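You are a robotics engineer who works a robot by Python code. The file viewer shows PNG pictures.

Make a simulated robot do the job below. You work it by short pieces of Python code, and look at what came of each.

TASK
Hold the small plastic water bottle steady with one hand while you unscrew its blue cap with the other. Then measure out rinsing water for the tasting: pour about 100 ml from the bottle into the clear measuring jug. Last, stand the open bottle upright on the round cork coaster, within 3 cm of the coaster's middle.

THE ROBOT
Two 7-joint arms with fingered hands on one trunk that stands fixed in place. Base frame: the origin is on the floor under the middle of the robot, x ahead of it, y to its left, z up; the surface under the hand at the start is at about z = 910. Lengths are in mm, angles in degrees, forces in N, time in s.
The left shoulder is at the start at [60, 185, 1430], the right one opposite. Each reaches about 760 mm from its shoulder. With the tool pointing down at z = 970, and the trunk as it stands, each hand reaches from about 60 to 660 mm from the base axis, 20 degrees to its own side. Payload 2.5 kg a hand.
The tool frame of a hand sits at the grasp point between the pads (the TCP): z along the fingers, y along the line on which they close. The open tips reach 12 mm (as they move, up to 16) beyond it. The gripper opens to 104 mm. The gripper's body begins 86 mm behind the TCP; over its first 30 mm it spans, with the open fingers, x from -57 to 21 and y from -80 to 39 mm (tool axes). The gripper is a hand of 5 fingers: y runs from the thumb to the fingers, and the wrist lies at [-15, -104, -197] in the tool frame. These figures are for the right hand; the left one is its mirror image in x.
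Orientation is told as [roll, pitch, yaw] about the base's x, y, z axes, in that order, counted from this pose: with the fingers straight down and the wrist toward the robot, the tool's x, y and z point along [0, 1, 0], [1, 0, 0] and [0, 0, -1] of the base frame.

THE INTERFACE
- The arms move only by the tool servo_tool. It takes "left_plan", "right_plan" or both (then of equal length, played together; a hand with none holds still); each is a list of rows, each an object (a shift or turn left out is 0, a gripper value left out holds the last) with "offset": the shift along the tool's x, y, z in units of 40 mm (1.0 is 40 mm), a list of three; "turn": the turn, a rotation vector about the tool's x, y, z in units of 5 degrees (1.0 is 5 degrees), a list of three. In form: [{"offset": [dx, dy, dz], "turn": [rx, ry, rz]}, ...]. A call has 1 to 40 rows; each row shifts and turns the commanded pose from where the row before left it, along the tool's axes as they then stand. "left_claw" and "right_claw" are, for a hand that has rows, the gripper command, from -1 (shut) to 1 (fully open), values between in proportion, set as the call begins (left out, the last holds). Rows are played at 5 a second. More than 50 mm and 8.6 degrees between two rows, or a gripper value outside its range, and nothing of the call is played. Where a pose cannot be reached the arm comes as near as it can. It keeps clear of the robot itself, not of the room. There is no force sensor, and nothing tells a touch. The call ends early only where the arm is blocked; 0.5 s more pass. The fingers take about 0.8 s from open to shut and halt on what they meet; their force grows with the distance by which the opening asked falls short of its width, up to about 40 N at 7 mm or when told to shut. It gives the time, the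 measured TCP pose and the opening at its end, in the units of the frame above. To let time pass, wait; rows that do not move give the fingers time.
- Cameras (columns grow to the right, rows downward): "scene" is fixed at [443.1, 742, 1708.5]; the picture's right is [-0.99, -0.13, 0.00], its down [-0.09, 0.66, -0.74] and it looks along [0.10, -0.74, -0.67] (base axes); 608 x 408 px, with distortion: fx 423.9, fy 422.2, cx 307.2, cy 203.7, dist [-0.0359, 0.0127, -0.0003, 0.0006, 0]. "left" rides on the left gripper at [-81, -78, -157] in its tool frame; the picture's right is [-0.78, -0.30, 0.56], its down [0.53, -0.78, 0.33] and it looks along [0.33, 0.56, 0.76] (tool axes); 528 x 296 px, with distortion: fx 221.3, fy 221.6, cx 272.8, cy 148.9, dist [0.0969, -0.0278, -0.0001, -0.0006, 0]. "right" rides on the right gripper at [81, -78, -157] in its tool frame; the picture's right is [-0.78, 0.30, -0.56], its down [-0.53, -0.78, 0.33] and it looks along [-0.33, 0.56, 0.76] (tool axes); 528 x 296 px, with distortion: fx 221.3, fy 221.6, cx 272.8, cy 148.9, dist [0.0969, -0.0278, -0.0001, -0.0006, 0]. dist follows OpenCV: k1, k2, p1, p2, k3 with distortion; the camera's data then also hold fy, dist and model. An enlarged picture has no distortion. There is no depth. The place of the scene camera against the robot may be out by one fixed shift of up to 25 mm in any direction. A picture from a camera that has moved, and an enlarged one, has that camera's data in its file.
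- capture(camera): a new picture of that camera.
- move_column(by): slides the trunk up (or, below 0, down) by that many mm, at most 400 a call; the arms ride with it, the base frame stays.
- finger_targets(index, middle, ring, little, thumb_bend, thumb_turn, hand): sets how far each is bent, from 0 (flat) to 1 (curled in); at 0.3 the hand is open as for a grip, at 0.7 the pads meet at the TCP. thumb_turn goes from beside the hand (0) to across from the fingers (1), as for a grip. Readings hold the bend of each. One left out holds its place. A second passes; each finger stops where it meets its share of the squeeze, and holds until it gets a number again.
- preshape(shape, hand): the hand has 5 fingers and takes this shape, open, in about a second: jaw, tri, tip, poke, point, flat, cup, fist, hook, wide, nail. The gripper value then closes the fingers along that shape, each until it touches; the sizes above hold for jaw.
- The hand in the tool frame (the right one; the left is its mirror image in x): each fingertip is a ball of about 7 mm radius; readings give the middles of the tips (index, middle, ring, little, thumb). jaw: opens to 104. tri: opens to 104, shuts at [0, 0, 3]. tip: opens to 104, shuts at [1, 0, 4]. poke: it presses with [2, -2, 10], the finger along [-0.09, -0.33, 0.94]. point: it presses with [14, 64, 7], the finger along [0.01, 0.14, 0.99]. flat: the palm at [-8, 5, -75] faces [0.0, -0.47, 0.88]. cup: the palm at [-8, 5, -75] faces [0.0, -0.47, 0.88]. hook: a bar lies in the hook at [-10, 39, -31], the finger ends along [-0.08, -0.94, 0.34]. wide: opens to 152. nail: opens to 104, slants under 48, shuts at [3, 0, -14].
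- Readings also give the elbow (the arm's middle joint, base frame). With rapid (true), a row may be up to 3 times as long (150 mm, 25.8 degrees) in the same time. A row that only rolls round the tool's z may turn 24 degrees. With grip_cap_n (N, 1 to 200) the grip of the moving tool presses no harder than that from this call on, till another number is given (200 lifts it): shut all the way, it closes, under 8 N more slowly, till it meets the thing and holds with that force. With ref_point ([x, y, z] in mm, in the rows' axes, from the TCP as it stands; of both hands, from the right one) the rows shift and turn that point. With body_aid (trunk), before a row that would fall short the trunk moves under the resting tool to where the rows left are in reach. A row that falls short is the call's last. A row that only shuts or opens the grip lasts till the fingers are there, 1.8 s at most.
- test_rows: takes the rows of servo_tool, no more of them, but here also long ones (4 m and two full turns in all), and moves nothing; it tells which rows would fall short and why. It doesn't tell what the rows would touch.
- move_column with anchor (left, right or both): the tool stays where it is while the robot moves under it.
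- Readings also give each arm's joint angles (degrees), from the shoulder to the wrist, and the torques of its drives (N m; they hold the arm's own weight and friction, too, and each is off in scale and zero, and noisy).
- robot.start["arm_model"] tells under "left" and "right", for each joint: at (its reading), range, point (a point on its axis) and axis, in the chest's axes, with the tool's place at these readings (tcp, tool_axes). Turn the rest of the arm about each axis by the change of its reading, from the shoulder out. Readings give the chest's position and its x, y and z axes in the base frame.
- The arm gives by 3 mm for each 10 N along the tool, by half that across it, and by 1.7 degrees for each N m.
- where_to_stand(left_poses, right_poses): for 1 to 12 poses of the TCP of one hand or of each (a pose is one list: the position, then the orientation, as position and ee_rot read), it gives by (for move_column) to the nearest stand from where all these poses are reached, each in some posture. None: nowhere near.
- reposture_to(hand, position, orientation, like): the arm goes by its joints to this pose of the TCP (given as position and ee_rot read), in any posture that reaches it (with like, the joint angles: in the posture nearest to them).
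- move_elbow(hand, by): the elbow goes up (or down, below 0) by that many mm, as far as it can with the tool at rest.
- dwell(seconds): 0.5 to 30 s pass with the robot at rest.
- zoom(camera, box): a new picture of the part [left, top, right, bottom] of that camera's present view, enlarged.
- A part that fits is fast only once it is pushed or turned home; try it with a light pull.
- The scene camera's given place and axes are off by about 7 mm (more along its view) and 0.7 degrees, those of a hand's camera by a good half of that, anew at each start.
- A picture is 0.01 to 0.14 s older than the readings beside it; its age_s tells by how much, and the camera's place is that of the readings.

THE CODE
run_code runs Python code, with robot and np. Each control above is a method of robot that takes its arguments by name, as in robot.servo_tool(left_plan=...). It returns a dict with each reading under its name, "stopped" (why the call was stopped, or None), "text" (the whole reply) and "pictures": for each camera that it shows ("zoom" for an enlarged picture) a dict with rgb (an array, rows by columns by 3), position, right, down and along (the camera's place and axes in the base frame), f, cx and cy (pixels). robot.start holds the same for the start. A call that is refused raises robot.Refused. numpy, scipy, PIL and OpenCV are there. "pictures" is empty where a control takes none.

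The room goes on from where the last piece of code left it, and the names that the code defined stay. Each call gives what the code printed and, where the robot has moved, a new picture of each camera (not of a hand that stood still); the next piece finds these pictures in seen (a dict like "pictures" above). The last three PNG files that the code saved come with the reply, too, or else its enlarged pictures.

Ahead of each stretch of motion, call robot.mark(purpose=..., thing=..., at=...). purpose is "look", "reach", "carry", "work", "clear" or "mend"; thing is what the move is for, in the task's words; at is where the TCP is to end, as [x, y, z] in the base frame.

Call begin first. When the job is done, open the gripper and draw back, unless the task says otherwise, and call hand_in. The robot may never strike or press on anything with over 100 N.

Request:
begin()

```text
The code runs in /workdir/runs/start0.
t: 0.0
left_position: [450.2, 277.5, 1347.1]
left_ee_rot: [0.1, 0.0, 0.0]
left_width: 103.7
left_shape: jaw
left_bend: [0.3, 0.3, 0.3, 0.3, 0.3, 0.97]
left_fingertips: [[-5.9, 58.3, 3.0], [10.4, 59.2, 4.8], [28.2, 59.5, -0.5], [43.1, 56.5, -19.3], [-0.3, -59.6, 1.8]]
left_joint angles: [66.9, 65.9, -35.5, 112.9, 69.6, -95.1, 35.1]
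left_joint torques: [7.34, 2.8, 3.84, 0.32, -0.44, 0.64, -0.04]
left_elbow: [180.1, 426.0, 1396.5]
right_position: [513.0, -122.5, 1354.8]
right_ee_rot: [0.0, 0.0, 0.0]
right_width: 103.9
right_shape: jaw
right_bend: [0.3, 0.3, 0.3, 0.3, 0.3, 0.97]
right_fingertips: [[5.8, 57.7, 3.5], [-10.5, 60.2, 4.0], [-28.1, 58.4, -0.7], [-43.3, 57.6, -18.8], [-0.5, -58.5, 1.7]]
right_joint angles: [88.0, 37.0, -61.4, 99.6, -119.5, 97.1, -127.1]
right_joint torques: [9.25, 0.13, 3.56, 0.46, -0.49, -0.23, 0.06]
right_elbow: [283.4, -333.9, 1429.5]
trunk travel left (down, up): [-825.0, 115.0]
chest position: [-0.1, -0.2, 1431.3]
chest axes: [[1.0, 0.0, 0.0], [0.0, 1.0, 0.0], [0.0, 0.0, 1.0]]
at 0 s; pictures: scene, right, left
```

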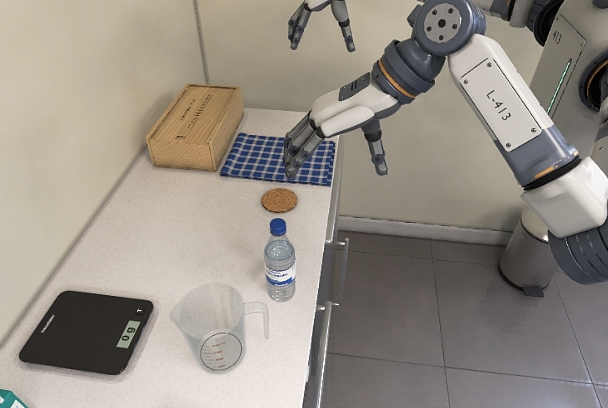

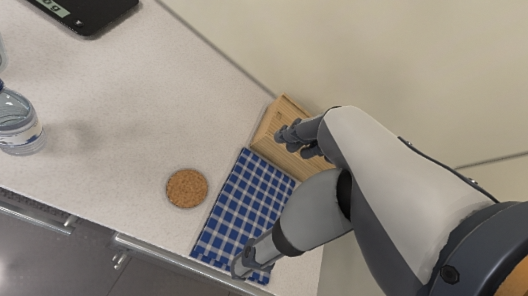

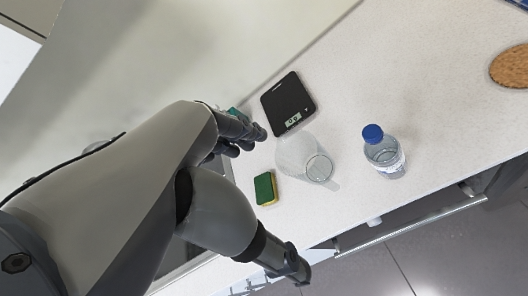

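```python
import json
S=robot.start
print(S.keys())
for k,v in S['pictures'].items():
    print(k,{a:(b if a!='rgb' else b.shape) for a,b in v.items()})
print(json.dumps(S['arm_model'],default=lambda o:o.tolist()))
z1=robot.zoom(camera='scene',box=[230,200,330,320])
z2=robot.zoom(camera='scene',box=[150,265,290,385])
z3=robot.zoom(camera='left',box=[335,105,435,195])
print({a:(b if a!='rgb' else b.shape) for a,b in z1['pictures']['zoom'].items()})
```

```text
dict_keys(['stopped', 'text', 't', 'left_position', 'left_ee_rot', 'left_width', 'left_shape', 'left_bend', 'left_fingertips', 'left_joint angles', 'left_joint torques', 'left_elbow', 'right_position', 'right_ee_rot', 'right_width', 'right_shape', 'right_bend', 'right_fingertips', 'right_joint angles', 'right_joint torques', 'right_elbow', 'trunk travel left (down, up)', 'chest position', 'chest axes', 'pictures', 'arm_model'])
scene {'position': array([ 443.1,  742. , 1708.5]), 'right': array([-0.9912, -0.1324,  0.    ]), 'down': array([-0.0885,  0.6628, -0.7436]), 'along': array([ 0.0984, -0.737 , -0.6687]), 'f': 423.9, 'cx': 307.2, 'cy': 203.7, 'fy': 422.2, 'dist': array([-0.0359,  0.0127, -0.0003,  0.0006,  0.    ]), 'model': 'radial', 'age_s': 0.031, 'rgb': (408, 608, 3)}
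right {'position': array([ 435.6,  -40.1, 1513.6]), 'right': array([ 0.2959, -0.7765,  0.5562]), 'down': array([-0.7778, -0.5339, -0.3316]), 'along': array([ 0.5544, -0.3345, -0.762 ]), 'f': 221.3, 'cx': 272.8, 'cy': 148.9, 'fy': 221.6, 'dist': array([ 0.0969, -0.0278, -0.0001, -0.0006,  0.    ]), 'model': 'radial', 'age_s': 0.027, 'rgb': (296, 528, 3)}
left {'position': array([ 372. ,  197.5, 1503.7]), 'right': array([-0.2956, -0.7752, -0.5582]), 'down': array([-0.7769,  0.5352, -0.3318]), 'along': array([ 0.5559,  0.3355, -0.7605]), 'f': 221.3, 'cx': 272.8, 'cy': 148.9, 'fy': 221.6, 'dist': array([ 0.0969, -0.0278, -0.0001, -0.0006,  0.    ]), 'model': 'radial', 'age_s': 0.033, 'rgb': (296, 528, 3)}
{"left": {"at": [66.91, 65.89, -35.5, 112.87, 69.62, -95.06, 35.14], "range": [[-66.0, 170.0], [-23.0, 147.0], [-147.0, 147.0], [2.0, 144.0], [-164.0, 164.0], [-115.0, 115.0], [-172.0, 172.0]], "point": [[60.0, 126.2, 0.0], [60.0, 185.0, 0.0], [90.4, 258.9, -13.0], [177.6, 426.7, -32.4], [240.5, 394.0, 15.5], [346.1, 292.6, 114.6], [379.2, 292.6, 70.7]], "axis": [[0.0, -1.0, 0.0], [0.3922, 0.0, 0.9199], [-0.3757, -0.9128, 0.1602], [0.4558, -0.3325, -0.8256], [-0.5974, 0.5733, -0.5607], [-0.4597, -0.8178, -0.3463], [-0.6018, 0.0001, 0.7986]], "slides": [false, false, false, false, false, false, false], "tcp": [450.5, 277.6, -82.6], "tool_axes": [[0.0001, 1.0, -0.0001], [1.0, -0.0001, 0.0], [0.0, -0.0001, -1.0]]}, "right": {"at": [88.02, 37.0, -61.4, 99.58, -119.48, 97.05, -127.09], "range": [[-66.0, 170.0], [-23.0, 147.0], [-147.0, 147.0], [2.0, 144.0], [-164.0, 164.0], [-115.0, 115.0], [-172.0, 172.0]], "point": [[60.0, -126.2, 0.0], [60.0, -185.0, 0.0], [124.6, -233.8, -2.2], [286.4, -333.5, 1.8], [337.6, -277.2, 40.9], [409.0, -137.2, 121.9], [442.1, -137.2, 78.0]], "axis":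 [[0.0, -1.0, 0.0], [-0.0345, 0.0, -0.9994], [0.7981, -0.6019, -0.0276], [-0.2577, -0.3823, 0.8874], [0.4042, 0.7915, 0.4584], [-0.6372, 0.6032, -0.4797], [0.6016, 0.0003, -0.7988]], "slides": [false, false, false, false, false, false, false], "tcp": [513.4, -122.2, -75.3], "tool_axes": [[0.0, 1.0, 0.0003], [1.0, 0.0, -0.0003], [-0.0003, 0.0003, -1.0]]}}
{'position': array([ 443.1,  742. , 1708.5]), 'right': array([-0.9912, -0.1324,  0.    ]), 'down': array([-0.0885,  0.6628, -0.7436]), 'along': array([ 0.0984, -0.737 , -0.6687]), 'f': 1435.1, 'cx': 396.5, 'cy': 12.6, 'age_s': 0.031, 'rgb': (410, 608, 3)}
at 0 s; pictures: 002_zoom.png, 003_zoom.png, 004_zoom.png
```

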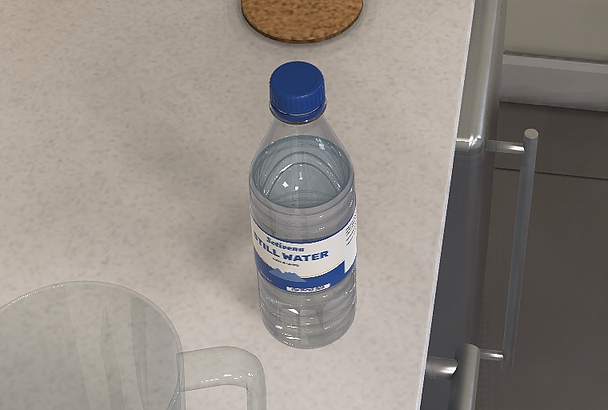

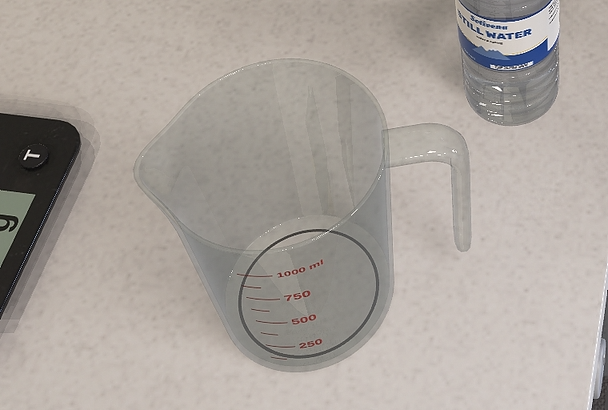

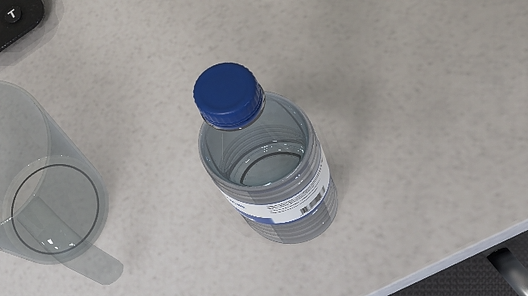

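```python
import cv2
from PIL import Image, ImageDraw
from scipy.spatial.transform import Rotation as Rot
def ray(p,u,v):
    if 'dist' in p and p['dist'] is not None:
        K=np.array([[p['f'],0,p['cx']],[0,p.get('fy',p['f']),p['cy']],[0,0,1]])
        x,y=cv2.undistortPoints(np.array([[[u,v]]],float),K,np.array(p['dist']))[0,0]
    else:
        x=(u-p['cx'])/p['f'];y=(v-p['cy'])/p.get('fy',p['f'])
    d=p['along']+x*p['right']+y*p['down']
    return np.array(p['position'],float),d/np.linalg.norm(d)
def onz(p,u,v,z):
    o,d=ray(p,u,v);return o+d*(z-o[2])/d[2]
def proj(p,P):
    P=np.atleast_2d(P)-p['position']
    c=np.stack([P@p['right'],P@p['down'],P@p['along']],1)
    x=c[:,0]/c[:,2];y=c[:,1]/c[:,2]
    if 'dist' in p and p['dist'] is not None:
        k1,k2,p1,p2,k3=p['dist'];r2=x*x+y*y;f=1+k1*r2+k2*r2*r2+k3*r2**3
        x,y=x*f+2*p1*x*y+p2*(r2+2*x*x),y*f+p1*(r2+2*y*y)+2*p2*x*y
    return np.stack([p['cx']+p['f']*x,p['cy']+p.get('fy',p['f'])*y],1)
def tri(rs):
    A=np.zeros((3,3));b=np.zeros(3)
    for o,d in rs:
        M=np.eye(3)-np.outer(d,d);A+=M;b+=M@o
    P=np.linalg.solve(A,b)
    return P,[round(float(np.linalg.norm(np.cross(P-o,d))),1) for o,d in rs]
def Z(cam,box): return robot.zoom(camera=cam,box=box)['pictures']['zoom']
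def save(p,name,scale=1):
    im=Image.fromarray(p['rgb'] if isinstance(p,dict) else p)
    if scale!=1: im=im.resize((int(im.width*scale),int(im.height*scale)),Image.LANCZOS)
    im.save(name)
sA=z1['pictures']['zoom'];sJ=z2['pictures']['zoom'];lA=z3['pictures']['zoom']
lJ=Z('left',[260,120,360,200])
rB=Z('right',[0,60,100,170])
rC=Z('right',[140,155,240,220])
```

```text
at 0 s; pictures: 005_zoom.png, 006_zoom.png, 007_zoom.png
```

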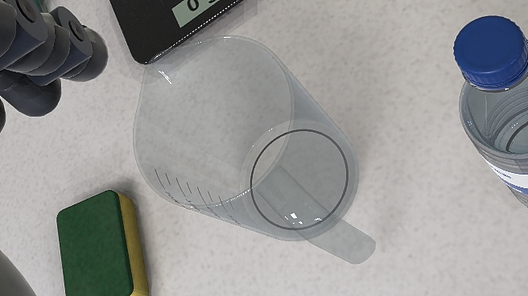

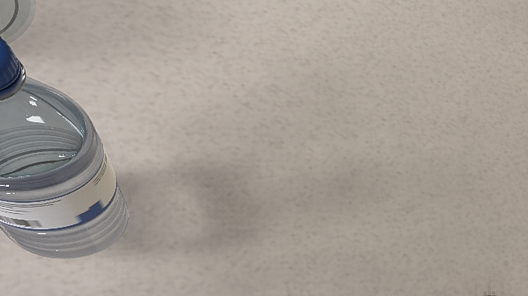

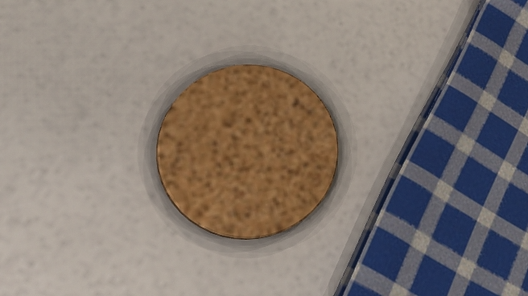

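```python
sC=Z('scene',[230,170,330,240])
lC=Z('left',[440,30,528,100])
sL=Z('scene',[250,250,315,305])
```

```text
at 0 s; pictures: 008_zoom.png, 009_zoom.png, 010_zoom.png
```

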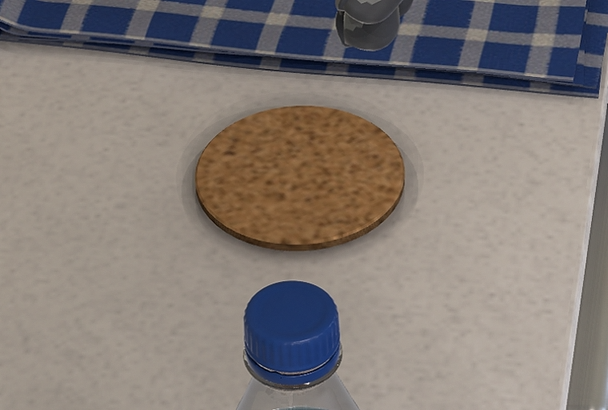

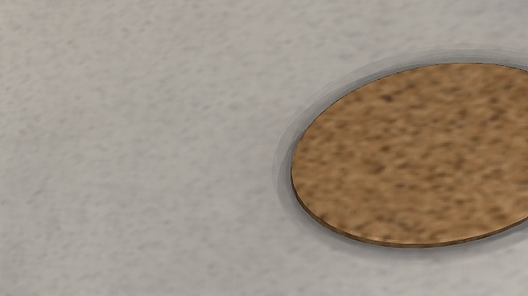

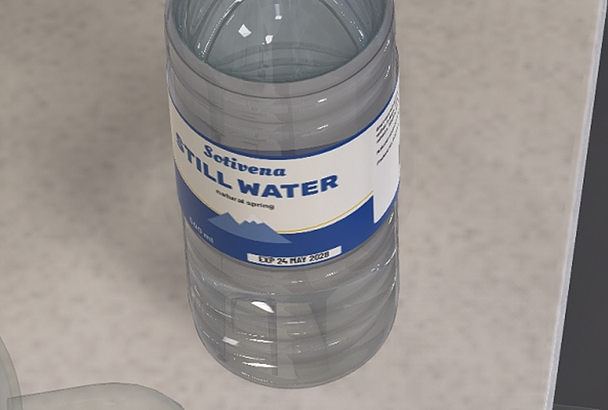

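```python
print('cap top', tri([ray(sC,291,310),ray(lA,226,90)]))
print('cap top', tri([ray(sA,297,80),ray(lA,226,90)]))
print('coaster s,r', tri([ray(sC,300,175),ray(rC,248,151)]))
for z in (910,915):
  print(z,'coaster', onz(sC,300,175,z),onz(rC,248,151,z))
  print(' jug ring', onz(sJ,310,294,z),onz(lJ,299,179,z),onz(lA,59,209,z))
print('jug ring',tri([ray(sJ,310,294),ray(lJ,299,179)]))
print('spout',tri([ray(sJ,134,172),ray(lJ,149,64)]))
print('coaster edges r',[onz(rC,*q,915).round(1) for q in [(157,151),(338,151),(248,64),(248,238)]])
print('coaster edges s',[onz(sC,*q,915).round(1) for q in [(196,175),(405,175),(300,106),(300,244)]])
print('coaster edges l',[onz(lC,*q,915).round(1) for q in [(291,170),(480,63),(410,243),(340,100),(500,230)]])
P=S['pictures']
for c,pts in (('scene',[(337,135),(320,290),(303,405)]),('right',[(0,187),(100,225),(200,262)]),('left',[(528,149),(400,211),(320,248)])):
    print(c,[onz(P[c],*q,910).round(0) for q in pts])
```

```text
cap top (array([ 566.44095383,  177.64040161, 1132.44868893]), [10.8, 10.8])
cap top (array([ 566.58883092,  177.66605108, 1131.41707591]), [10.5, 10.5])
coaster s,r (array([ 622.79898543, -116.54045617,  929.77083991]), [13.4, 13.4])
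910 coaster [ 641.49807877 -143.40269394  910.        ] [ 614.69087772 -117.95825417  910.        ]
 jug ring [673.89173442 333.66751158 910.        ] [651.66810736 342.33474036 910.        ] [649.45184315 339.14032901 910.        ]
915 coaster [ 640.25576144 -137.8585318   915.        ] [ 613.20735488 -117.31330508  915.        ]
 jug ring [672.44657641 336.22438377 915.        ] [649.31280917 341.11497667 915.        ] [647.11520981 337.9474679  915.        ]
jug ring (array([661.74009873, 340.03887982, 913.71336557]), [11.0, 11.0])
spout (array([ 728.61049625,  363.95323439, 1062.97081258]), [11.5, 11.5])
coaster edges r [array([590.4, -75.4, 915. ]), array([ 638. , -162.9,  915. ]), array([657.8, -92.3, 915. ]), array([ 571., -141.,  915.])]
coaster edges s [array([ 690.3, -131.2,  915. ]), array([ 589.7, -144.6,  915. ]), array([ 649.7, -189.3,  915. ]), array([631.4, -89.5, 915. ])]
coaster edges l [array([647.5, -83.4, 915. ]), array([ 644.8, -166.4,  915. ]), array([583.2, -88.2, 915. ]), array([ 667.1, -121.3,  915. ]), array([ 568. , -113.3,  915. ])]
scene [array([ 506., -504.,  910.]), array([492., 153., 910.]), array([494., 417., 910.])]
right [array([474., 154., 910.]), array([474.,  -9., 910.]), array([ 476., -232.,  910.])]
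left [array([476., -20., 910.]), array([464., 223., 910.]), array([461., 434., 910.])]
at 0 s; pictures: none, as the robot has not moved
```

```python
R0=np.array([[0,1,0],[1,0,0],[0,0,-1.]]).T
def Rof(rpy): return Rot.from_euler('xyz',rpy,degrees=True).as_matrix()@R0
def rpyof(R): return Rot.from_matrix(R@R0.T).as_euler('xyz',degrees=True)
def pose(r,h): return np.array(r[h+'_position'],float),Rof(r[h+'_ee_rot'])
def tips(r,h):
    p,R=pose(r,h);return p+np.array(r[h+'_fingertips'])@R.T
def draw(p,pts,name,scale=2,col=(255,0,0),lines=()):
    im=Image.fromarray(p['rgb']).resize((p['rgb'].shape[1]*scale,p['rgb'].shape[0]*scale),Image.LANCZOS);d=ImageDraw.Draw(im)
    if len(pts):
      for u,v in (proj(p,pts)+0.5)*scale: d.ellipse([u-3,v-3,u+3,v+3],outline=col)
    for L in lines:
        q=(proj(p,L)+0.5)*scale; d.line([tuple(a) for a in q],fill=col,width=1)
    im.save(name)
hL=Z('scene',[265,70,425,190]);hR=Z('scene',[270,0,370,66])
draw(hL,tips(S,'left'),'a.png');draw(hR,tips(S,'right'),'b.png');draw(P['left'],tips(S,'left'),'c.png')
print(proj(hL,tips(S,'left')),proj(hR,tips(S,'right')))
```

```text
[[169.29437092 344.19277196]
 [161.72737903 371.57495417]
 [154.65508111 388.7280443 ]
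 [156.38730659 375.60385664]
 [455.73074057 373.69745555]] [[189.40383471 334.6026924 ]
 [189.01069049 317.00090726]
 [201.02228845 284.54475507]
 [208.92219064 217.20548585]
 [527.82726264 340.21880871]]
at 0 s; pictures: a.png, b.png, c.png
```

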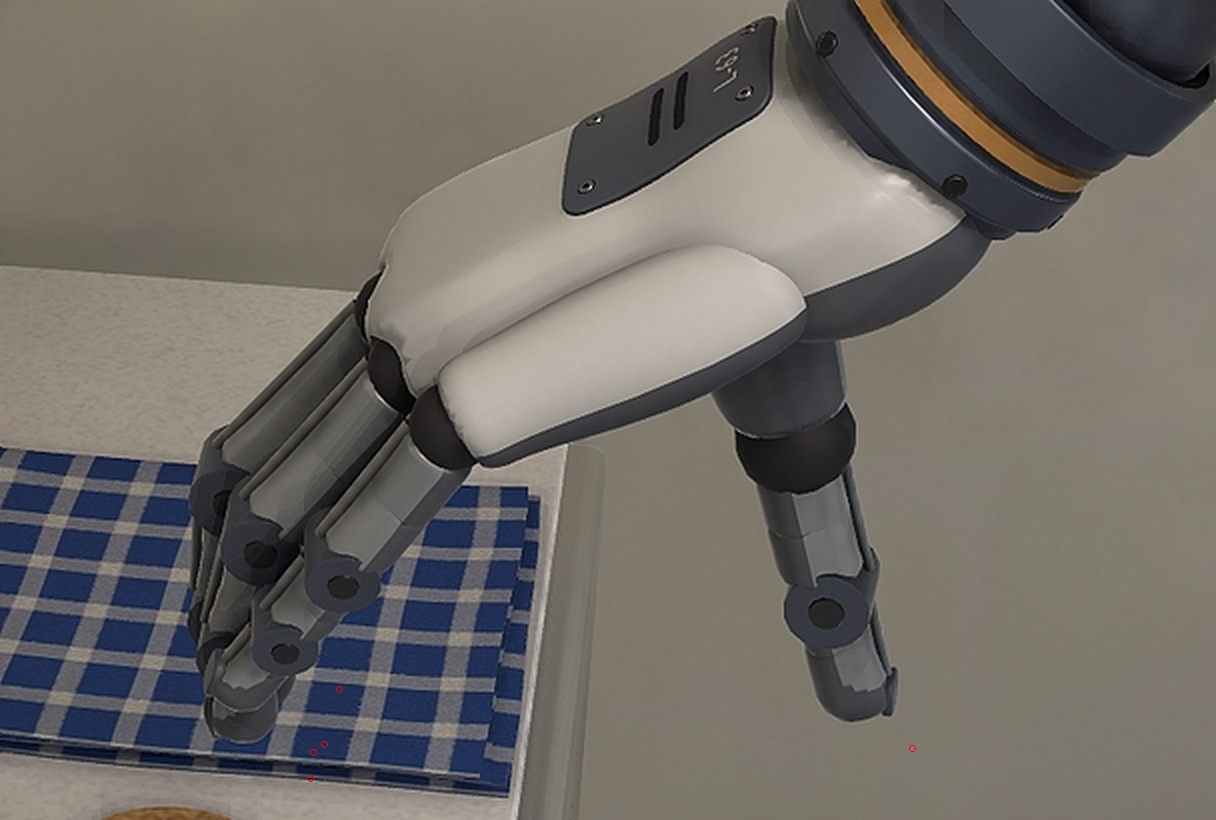

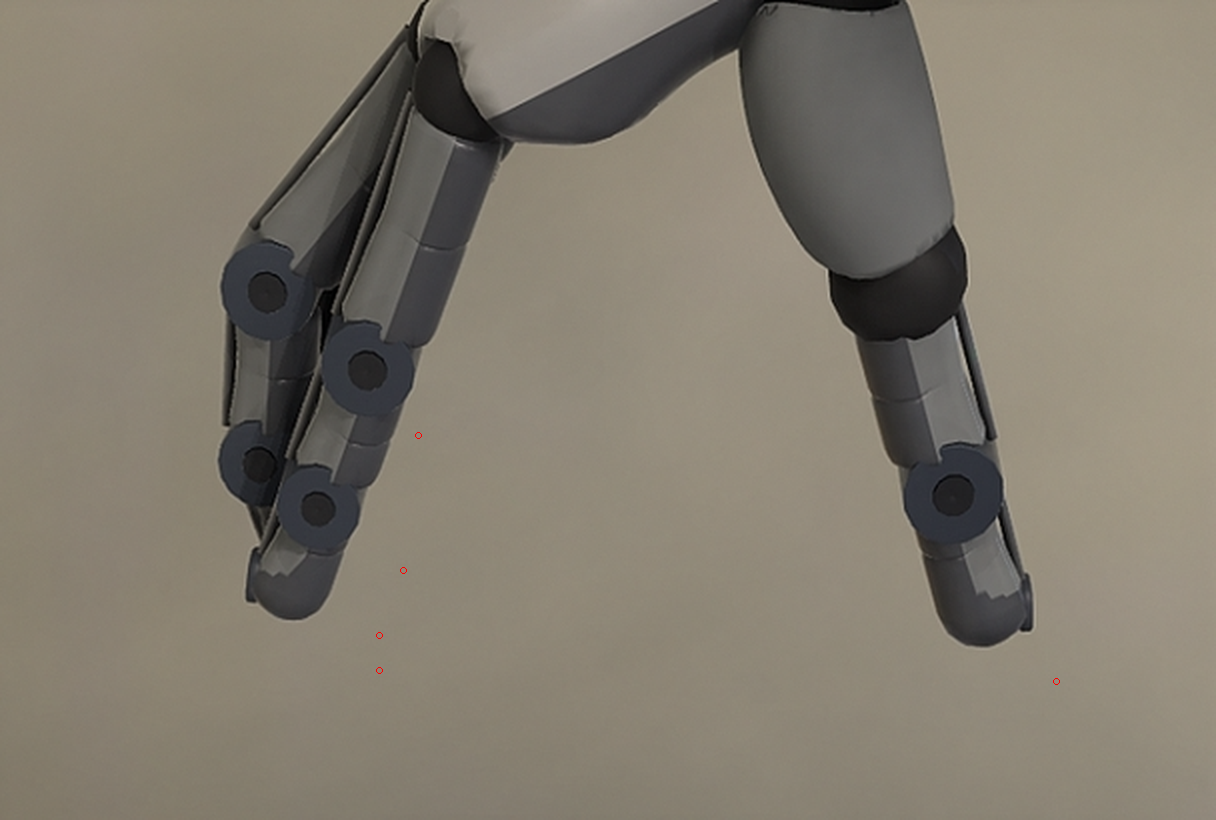

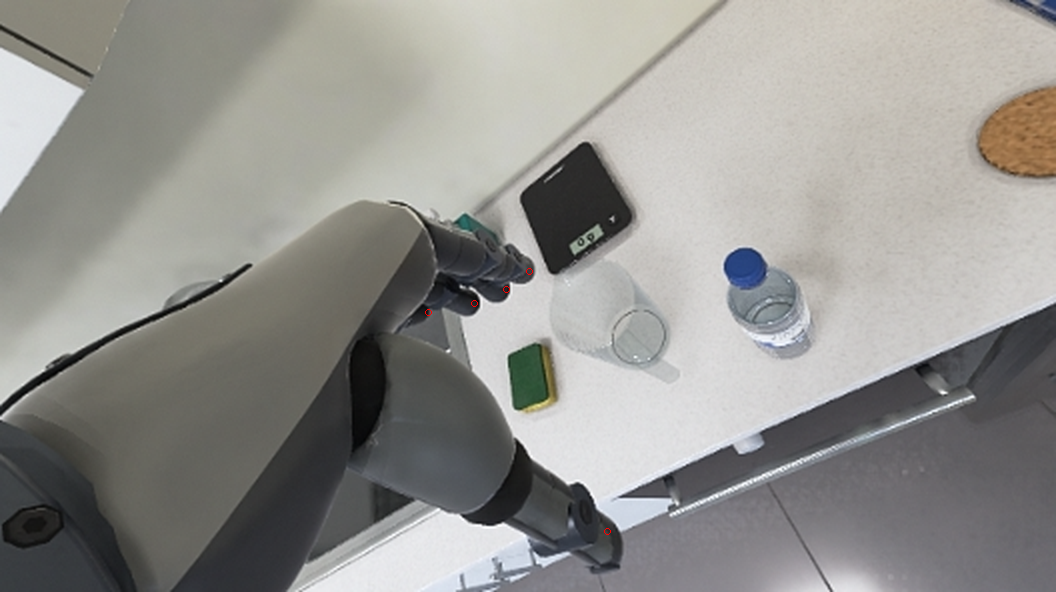

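```python
sS=Z('scene',[80,285,180,385]);lS=Z('left',[250,65,340,145]);rS=Z('right',[40,0,140,56])
```

```text
at 0 s; pictures: 013_zoom.png, 014_zoom.png, 015_zoom.png
```

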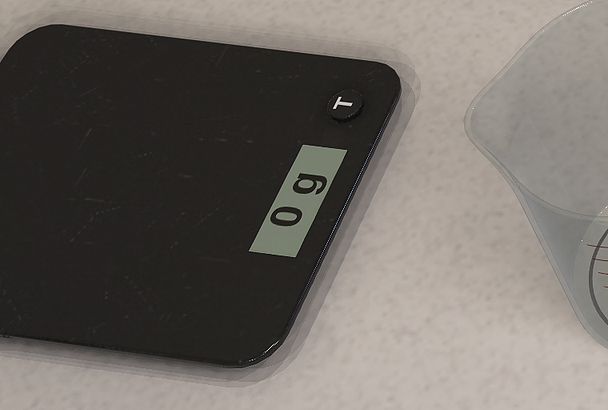

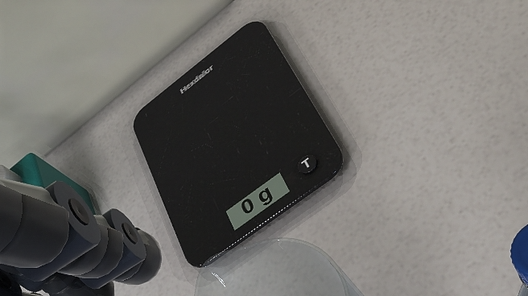

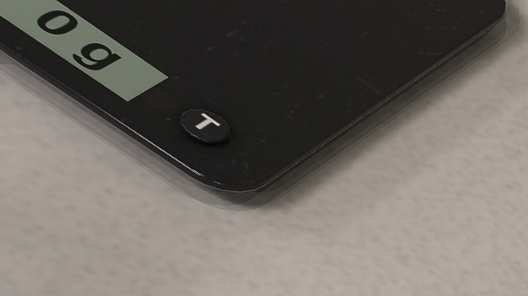

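```python
lF=Z('left',[190,105,290,175]);lT=Z('left',[240,230,340,296]);rF=Z('right',[260,105,350,170])
draw(lF,tips(S,'left'),'a.png',1);draw(lT,tips(S,'left'),'b.png',1);draw(rF,tips(S,'right'),'c.png',1)
print(proj(lF,tips(S,'left')),proj(lT,tips(S,'left')),proj(rF,tips(S,'right')))
```

```text
[[364.22659339 128.70056078]
 [316.51945763 165.85446314]
 [248.74975098 196.6043832 ]
 [150.8893623  214.40234108]
 [527.37923246 668.15311918]] [[ 142.97633883 -440.35801689]
 [  89.77018657 -398.92152831]
 [  14.18892869 -364.62718423]
 [ -94.95144742 -344.77772478]
 [ 324.93494979  161.27514556]] [[159.80022204 152.96522734]
 [215.93136415 184.73510326]
 [283.93075781 225.03193968]
 [388.73106575 238.45958698]
 [ -3.54169756 722.2488487 ]]
at 0 s; pictures: a.png, b.png, c.png
```

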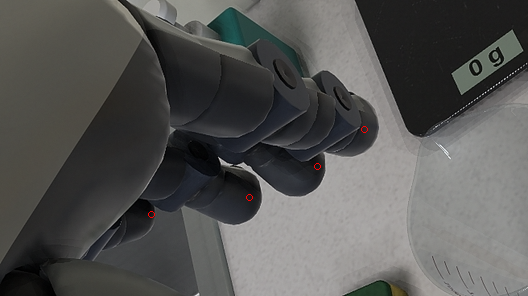

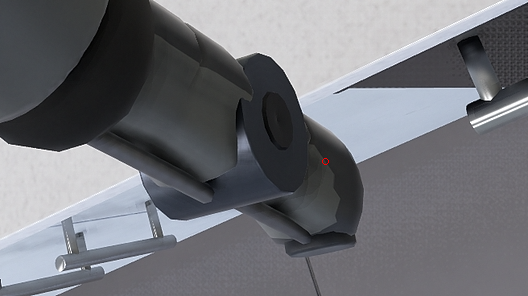

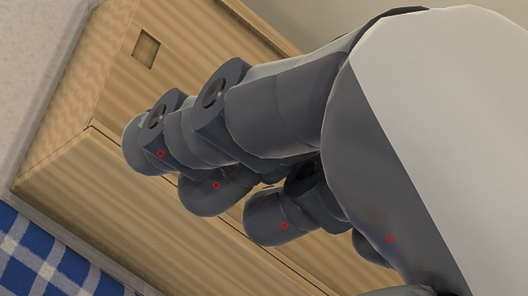

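```python
from scipy.optimize import least_squares
def adj(p,x):
    # x: shift(3) and rotvec deg(3) in the camera's own axes
    M=np.stack([p['right'],p['down'],p['along']],1)
    U,_,Vt=np.linalg.svd(M);M=U@Vt
    M2=M@Rot.from_rotvec(np.radians(x[3:6])).as_matrix()
    q=dict(p);q['position']=np.array(p['position'])+M@x[:3];q['right'],q['down'],q['along']=M2.T
    return q
obs={'cap':[('s',sC,291,310),('l',lA,226,90)],
'coaster':[('s',sC,300,174),('r',rC,248,151.5)],
'ring':[('s',sJ,310,294),('l',lJ,299,179)],
'spout':[('s',sJ,134,172),('l',lJ,149,64)],
'T':[('s',sS,344,103),('l',lS,306,163),('r',rS,206,123)],
'd1':[('s',sS,347,150),('l',lS,289,190),('r',rS,129,101)],
'd2':[('s',sS,302,145),('l',lS,279,173),('r',rS,168,77)],
'd3':[('s',sS,296,257),('l',lS,235,230)],
'd4':[('s',sS,249,251),('l',lS,226,212)]}
tl,tr=tips(S,'left'),tips(S,'right')
known=[('s',hL,424,343,tl[4],2),('s',hR,488,302,tr[4],2),('s',hR,148,291,tr[0],2),
('l',lF,351,128,tl[0],2),('l',lF,297,167,tl[1],2),('l',lF,232,196,tl[2],2),('l',lT,320,185,tl[4],2.5),
('r',rF,152,145,tr[0],2),('r',rF,208,186,tr[1],2),('r',rF,273,216,tr[2],2)]
coast_l=[(291,170),(480,63),(410,243),(340,100),(500,230)]
coast_r=[(157,151),(338,151),(248,64),(248,238)]
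names=list(obs)
X0=np.concatenate([np.zeros(18)]+[tri([ray(p,u,v) for c,p,u,v in obs[n]])[0] for n in names]+[[50.]])
def res(X):
    C={'s':X[:6],'l':X[6:12],'r':X[12:18]};r=[]
    r+=list(X[:3]/15)+list(X[3:6]/0.5)+list(X[6:9]/2.5)+list(X[9:12]/0.3)+list(X[12:15]/2.5)+list(X[15:18]/0.3)
    Q={n:X[18+3*i:21+3*i] for i,n in enumerate(names)}
    for n in names:
        for c,p,u,v in obs[n]:
            o,d=ray(adj(p,C[c]),u,v); r+=list(np.cross(Q[n]-o,d)/0.7)
    for c,p,u,v,q,s in known:
        o,d=ray(adj(p,C[c]),u,v); r+=list(np.cross(q-o,d)/s)
    for u,v in coast_l: r.append((np.linalg.norm(onz(adj(lC,C['l']),u,v,Q['coaster'][2])-Q['coaster'])-X[-1])/1)
    for u,v in coast_r: r.append((np.linalg.norm(onz(adj(rC,C['r']),u,v,Q['coaster'][2])-Q['coaster'])-X[-1])/1)
    r.append((Q['coaster'][2]-915)/4);r.append((Q['ring'][2]-Q['coaster'][2]+3)/2)
    r+=[(Q[a][2]-Q['d1'][2])/0.5 for a in('d2','d3','d4')]
    return np.array(r)
sol=least_squares(res,X0);X=sol.x
CAL={'scene':X[:6],'left':X[6:12],'right':X[12:18]}
print({k:v.round(2) for k,v in CAL.items()},sol.cost,X[-1])
for i,n in enumerate(names):print(n,X[18+3*i:21+3*i].round(1))
print(adj(sA,CAL['scene'])['position'])
```

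```text
{'scene': array([ 9.78, 11.62,  6.89, -0.07,  0.5 , -0.35]), 'left': array([ 2.56, -0.99,  3.7 , -0.1 , -0.06,  0.17]), 'right': array([ 1.77,  1.72, -0.76,  0.25,  0.1 , -0.15])} 14.006965399679856 49.76991171581511
cap [ 557.3  179.9 1126.4]
coaster [ 616.  -120.7  915. ]
ring [650.5 341.9 910.2]
spout [ 717.5  364.8 1057.9]
T [840.9 287.1 933.4]
d1 [829.2 311.8 930.6]
d2 [852.5 312.4 930.6]
d3 [828.5 371.6 930.6]
d4 [852.  372.  930.6]
[ 433.05100564  743.32825218 1695.25313279]
at 0 s; pictures: none, as the robot has not moved
```

```python
def cal(p,c): return adj(p,CAL[c])
def circ(c,r,ax=(0,0,1),n=60):
    ax=np.array(ax,float);ax/=np.linalg.norm(ax);a=np.cross(ax,[1,0,0.01] if abs(ax[0])<.9 else [0,1,0]);a/=np.linalg.norm(a);b=np.cross(ax,a)
    t=np.linspace(0,2*np.pi,n);return np.array(c)+r*(np.outer(np.cos(t),a)+np.outer(np.sin(t),b))
B=np.array([557.3,179.9])
sTop=Z('scene',[250,215,310,275])
prof=[(1126.4,15),(1111,15.5),(1105,16.5),(1060,32),(1010,32),(970,32),(912,30)]
L=[circ([*B,z],r) for z,r in prof]
draw(cal(sTop,'scene'),[],'a.png',2,lines=L);draw(cal(sA,'scene'),[],'b.png',2,lines=L);draw(cal(lA,'left'),[],'c.png',2,lines=L)
```

```text
at 0 s; pictures: a.png, b.png, c.png
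```

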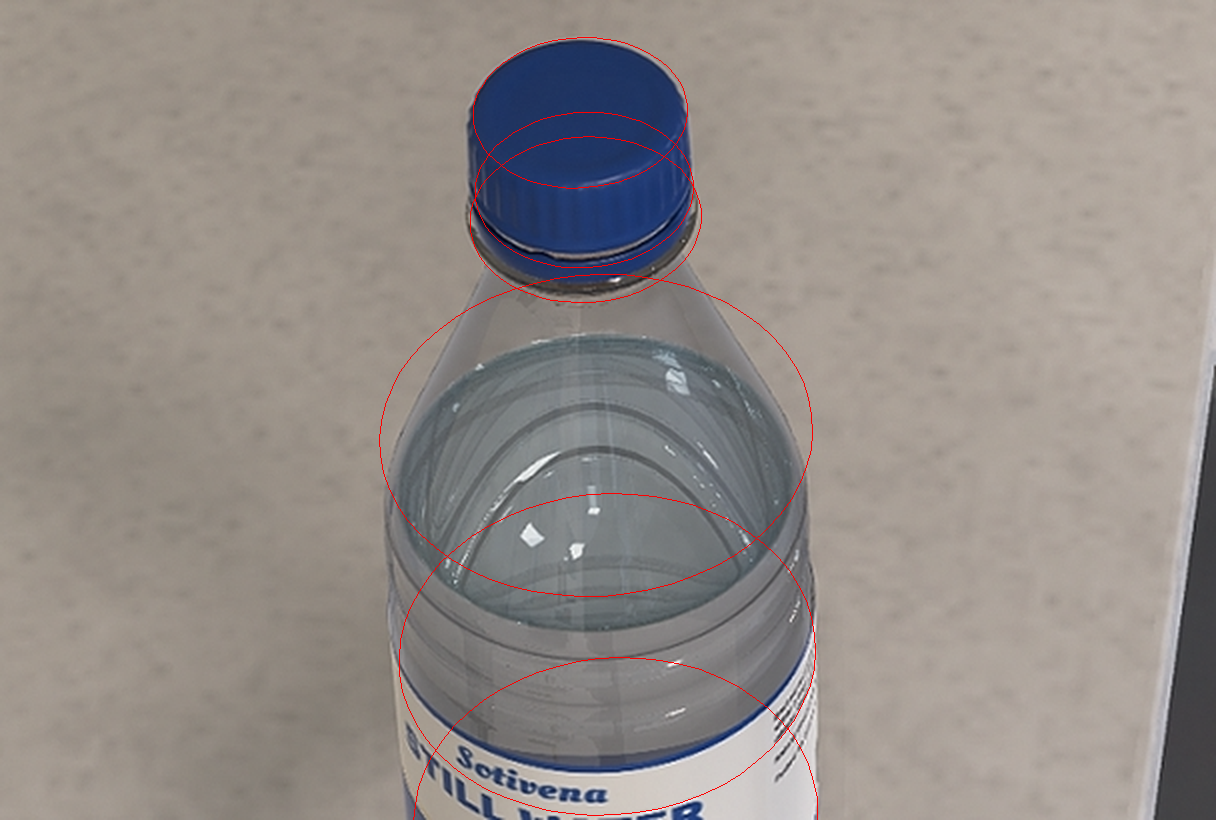

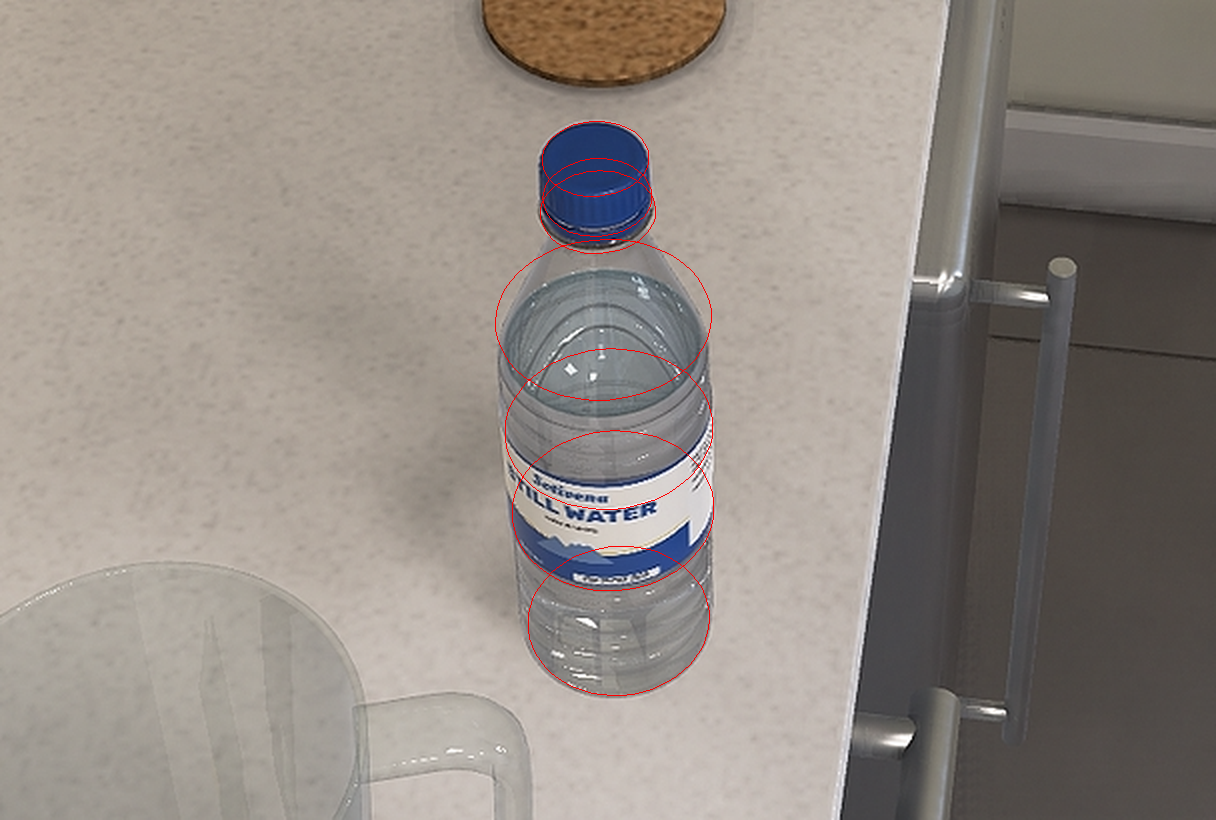

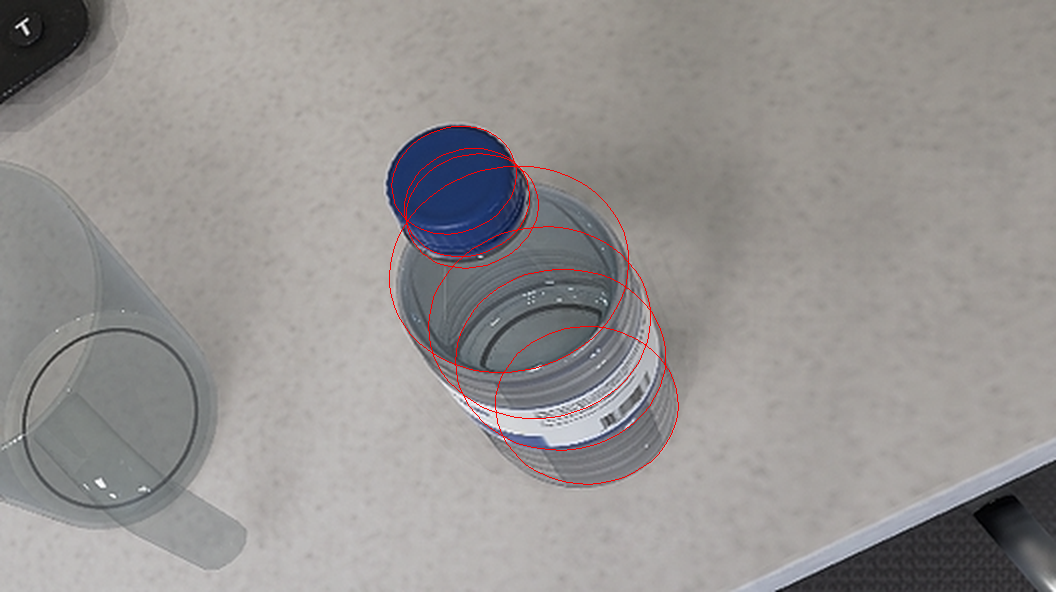

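```python
def fitcirc(views,c0,r0,fix=None):
    def f(x):
        c=np.array(x[:3]) if fix is None else np.array([*fix,x[2]])
        r=[np.linalg.norm(onz(p,u,v,c[2])-c)-x[3] for p,pts in views for u,v in pts]
        return r+[1e-3*(x[0]-c0[0]),1e-3*(x[1]-c0[1])]
    s=least_squares(f,[*c0,r0]);return s.x.round(1),np.round(s.fun,1)
h2=lambda pts:[((u/2)-.5,(v/2)-.5) for u,v in pts]
sT=cal(sTop,'scene');sAc=cal(sA,'scene');lAc=cal(lA,'left');sJc=cal(sJ,'scene');lJc=cal(lJ,'left')
print('water',fitcirc([(sT,h2([(600,335),(600,631),(400,490),(797,480),(480,365),(720,368),(470,600),(735,592)]))],[*B,1050],30,fix=B))
print('label top',fitcirc([(sT,h2([(600,755),(480,737),(720,733),(400,660),(805,655)]))],[*B,1020],32,fix=B))
print('jug rim',fitcirc([(sJc,[(280,58),(222,75),(340,72),(384,140),(370,198),(320,240),(250,253),(205,240)]),(lJc,[(225,36),(270,55),(293,110),(277,170),(230,203),(170,203),(136,150)])],[650,342,1058],57))
print('jug ring',fitcirc([(sJc,[(310,231),(239,298),(381,290),(308,357)]),(lJc,[(299,130),(251,182),(348,177),(298,229)])],[650,342,910],40))
print('handle end',tri([ray(sJc,462,251),ray(lJc,368,255)]))
print('handle top', onz(sJc,455,135,1050),onz(lJc,365,252,1050))
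# silhouette -> radius by height
def sil(p,u,v,c):
    o,d=ray(p,u,v);t=-((o[:2]-c)@d[:2])/(d[:2]@d[:2]);q=o+t*d
    return round(q[2],1),round(np.linalg.norm(q[:2]-c),1)
for a,b in [((488,268),(686,262)),((455,335),(720,330)),((420,405),(765,400)),((390,480),(805,475)),((385,530),(812,530)),((388,620),(817,620)),((400,760),(819,760))]:
    print(sil(sT,*h2([a])[0],B),sil(sT,*h2([b])[0],B))
sM=Z('scene',[190,320,258,378])
save(sM,'a.png',2)
```

```text
water (array([ 557.3,  179.9, 1049.1,   29.6]), array([ 0.1, -0.3,  0.1, -0. ,  0.6, -0.8, -0.1,  0.5,  0. ,  0. ]))
label top (array([ 557.3,  179.9, 1025.4,   33.7]), array([-0.7,  0.5,  0.4, -0.2, -0. ,  0. ,  0. ]))
jug rim (array([ 650.6,  341.3, 1056.6,   59.3]), array([ 1.3,  1.6, -1.5, -2.3,  0.9,  1.2, -0.3, -1.2,  0.7, -1.7, -0.9,
        2.5, -0. ,  0.5, -0.8,  0. , -0. ]))
jug ring (array([650.3, 341.8, 912.2,  40.8]), array([-0.6,  0.4,  1.3, -0.2,  0.1,  0. , -0.2, -0.9,  0. , -0. ]))
handle end (array([562.82495267, 315.95644014, 934.1927028 ]), [0.3, 0.3])
handle top [ 560.28467857  314.45061119 1050.        ] [ 526.70818946  292.1192782  1050.        ]
(np.float64(1096.3), np.float64(14.4)) (np.float64(1095.3), np.float64(14.1))
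(np.float64(1083.1), np.float64(19.8)) (np.float64(1080.9), np.float64(18.7))
(np.float64(1069.1), np.float64(25.6)) (np.float64(1065.8), np.float64(25.0))
(np.float64(1053.7), np.float64(30.9)) (np.float64(1049.4), np.float64(30.8))
(np.float64(1042.8), np.float64(32.3)) (np.float64(1037.1), np.float64(31.7))
(np.float64(1022.4), np.float64(33.0)) (np.float64(1016.3), np.float64(32.3))
(np.float64(989.0), np.float64(33.1)) (np.float64(982.5), np.float64(32.3))
at 0 s; pictures: a.png
```

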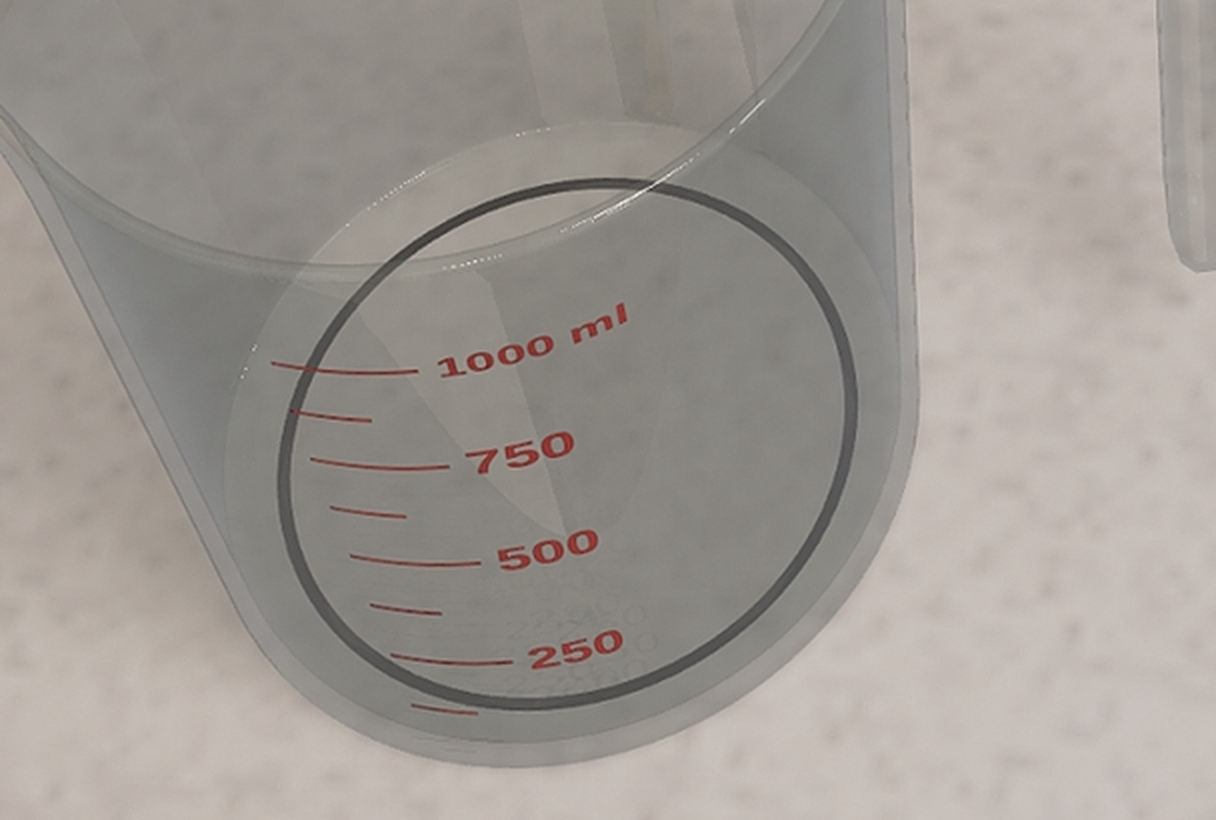

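```python
AM=S['arm_model']
def fk(h,q,chest=np.array([0,0,1431.]),full=False):
    m=AM[h];R=np.eye(3);t=np.zeros(3);pts=[];axs=[]
    for i in range(7):
        a=np.array(m['axis'][i]);a=a/np.linalg.norm(a);p=np.array(m['point'][i])
        pts.append(R@p+t+chest);axs.append(R@a)
        Ri=Rot.from_rotvec(a*np.radians(q[i]-m['at'][i])).as_matrix()
        t=R@(p-Ri@p)+t;R=R@Ri
    T=R@np.array(m['tcp'])+t+chest;RT=R@np.array(m['tool_axes']).T
    return (T,RT,np.array(pts),np.array(axs)) if full else (T,RT)
def ik(h,p,R,q0,cz,it=60,margin=2):
    q=np.array(q0,float);rg=np.array(AM[h]['range']);lo,hi=rg[:,0]+margin,rg[:,1]-margin
    for k in range(it):
        T,RT,pts,axs=fk(h,q,np.array([0,0,cz]),True)
        e=np.r_[p-T,Rot.from_matrix(R@RT.T).as_rotvec()*200]
        if np.linalg.norm(e)<0.3:break
        J=np.vstack([np.cross(axs,T-pts).T,axs.T*200])
        free=np.ones(7,bool)
        for _ in range(3):
            Jf=J*free;dq=np.degrees(Jf.T@np.linalg.solve(Jf@Jf.T+100*np.eye(6),e))
            bad=((q<=lo)&(dq<0))|((q>=hi)&(dq>0))
            if not bad.any():break
            free&=~bad
        dq*=min(1,15/max(np.abs(dq).max(),1e-9))
        q=np.clip(q+dq,lo,hi)
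    return q,np.linalg.norm(e),pts[3]
for h in('left','right'):
    q=np.array(AM[h]['at']);best=0
    for j4 in (2,10,20,30,45):
        q[3]=j4;_,_,pts,_=fk(h,q,full=True);print(h,j4,np.linalg.norm(pts[5]-pts[1]).round(1),end='; ')
    print()
def Rside(phi):  # right hand, index up
    z=np.array([np.cos(np.radians(phi)),np.sin(np.radians(phi)),0]);x=np.array([0,0,1.]);return np.stack([x,np.cross(z,x),z],1)
def rot(ax,deg): ax=np.array(ax,float);return Rot.from_rotvec(ax/np.linalg.norm(ax)*np.radians(deg)).as_matrix()
def az(a): return np.array([np.cos(np.radians(a)),np.sin(np.radians(a)),0])
J=np.array([650.5,341.5])
wr=np.array([-15,-104,-197.])
# wrist reach for pouring with the right hand
for th in (80,90,100,110,120):
  out=[]
  for rel in (-80,-62,-45,-30):
    R=rot(np.cross([0,0,1],az(th)),80)@Rside(th+rel)
    mouth=np.r_[J,1100]-25*az(th)
    tcp=mouth-R@np.array([124,0,-12]);w=tcp+R@wr
    out.append((rel,round(np.linalg.norm(w[:2]-[60,-185])),round(w[2])))
  print(th,out)
```

```text
left 2 530.6; left 10 531.4; left 20 528.9; left 30 522.3; left 45 504.9; 
right 2 530.6; right 10 531.5; right 20 528.9; right 30 522.3; right 45 505.0; 
80 [(-80, 553, 1007), (-62, 537, 1071), (-45, 532, 1132), (-30, 537, 1182)]
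90 [(-80, 542, 1007), (-62, 526, 1071), (-45, 524, 1132), (-30, 535, 1182)]
100 [(-80, 543, 1007), (-62, 527, 1071), (-45, 528, 1132), (-30, 544, 1182)]
110 [(-80, 554, 1007), (-62, 539, 1071), (-45, 544, 1132), (-30, 564, 1182)]
120 [(-80, 574, 1007), (-62, 562, 1071), (-45, 570, 1132), (-30, 592, 1182)]
at 0 s; pictures: none, as the robot has not moved
```

```python
def P6(p,R): return [*np.round(p,1).tolist(),*np.round(rpyof(R),2).tolist()]
def pourpose(tilt,th,rel,mouth,m_t):
    R=rot(np.cross([0,0,1],az(th)),tilt)@Rside(th+rel);return mouth-R@m_t,R
m_t=np.array([129,0,-10.])
for th in (85,92,100):
  for rel in (-60,-50,-40):
    out=[]
    for tilt in (45,60,70,85):
        p,R=pourpose(tilt,th,rel,np.r_[J,1100]-32*az(th)+[-5,0,0],m_t);w=p+R@wr
        out.append((tilt,round(np.linalg.norm(w-[60,-185,1200])),round(w[2])))
    print(th,rel,out)
Rg=Rside(45);pg=np.r_[B,995]+10*Rg[:,2]
rp=[P6(pg,Rg)]+[P6(*pourpose(t,92,-50,np.r_[J,1100]-32*az(92)+[-5,0,0],m_t)) for t in (60,70,85)]+[P6(np.array([616,-121,1000])+10*Rg[:,2],Rg)]
for lo,hi in((-80,100),(-70,85)):
    lp=[[557,180,1123,0,0,y] for y in (lo,0,hi)]
    print(robot.where_to_stand(left_poses=lp,right_poses=rp)['text'])
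    print(robot.where_to_stand(left_poses=lp)['text'])
print(robot.where_to_stand(right_poses=rp)['text'])
```

```text
85 -60 [(45, 581, 1001), (60, 554, 1031), (70, 540, 1054), (85, 526, 1091)]
85 -50 [(45, 555, 1027), (60, 534, 1063), (70, 524, 1089), (85, 519, 1128)]
85 -40 [(45, 535, 1052), (60, 520, 1094), (70, 516, 1123), (85, 520, 1164)]
92 -60 [(45, 573, 1001), (60, 549, 1031), (70, 536, 1054), (85, 522, 1091)]
92 -50 [(45, 550, 1027), (60, 531, 1063), (70, 522, 1089), (85, 516, 1128)]
92 -40 [(45, 535, 1052), (60, 520, 1094), (70, 516, 1123), (85, 519, 1164)]
100 -60 [(45, 570, 1001), (60, 549, 1031), (70, 538, 1054), (85, 526, 1091)]
100 -50 [(45, 552, 1027), (60, 535, 1063), (70, 527, 1089), (85, 521, 1128)]
100 -40 [(45, 542, 1052), (60, 529, 1094), (70, 524, 1123), (85, 525, 1164)]
by: None
by: None
by: None
by: -100.0
by: None
at 0 s; pictures: scene
```

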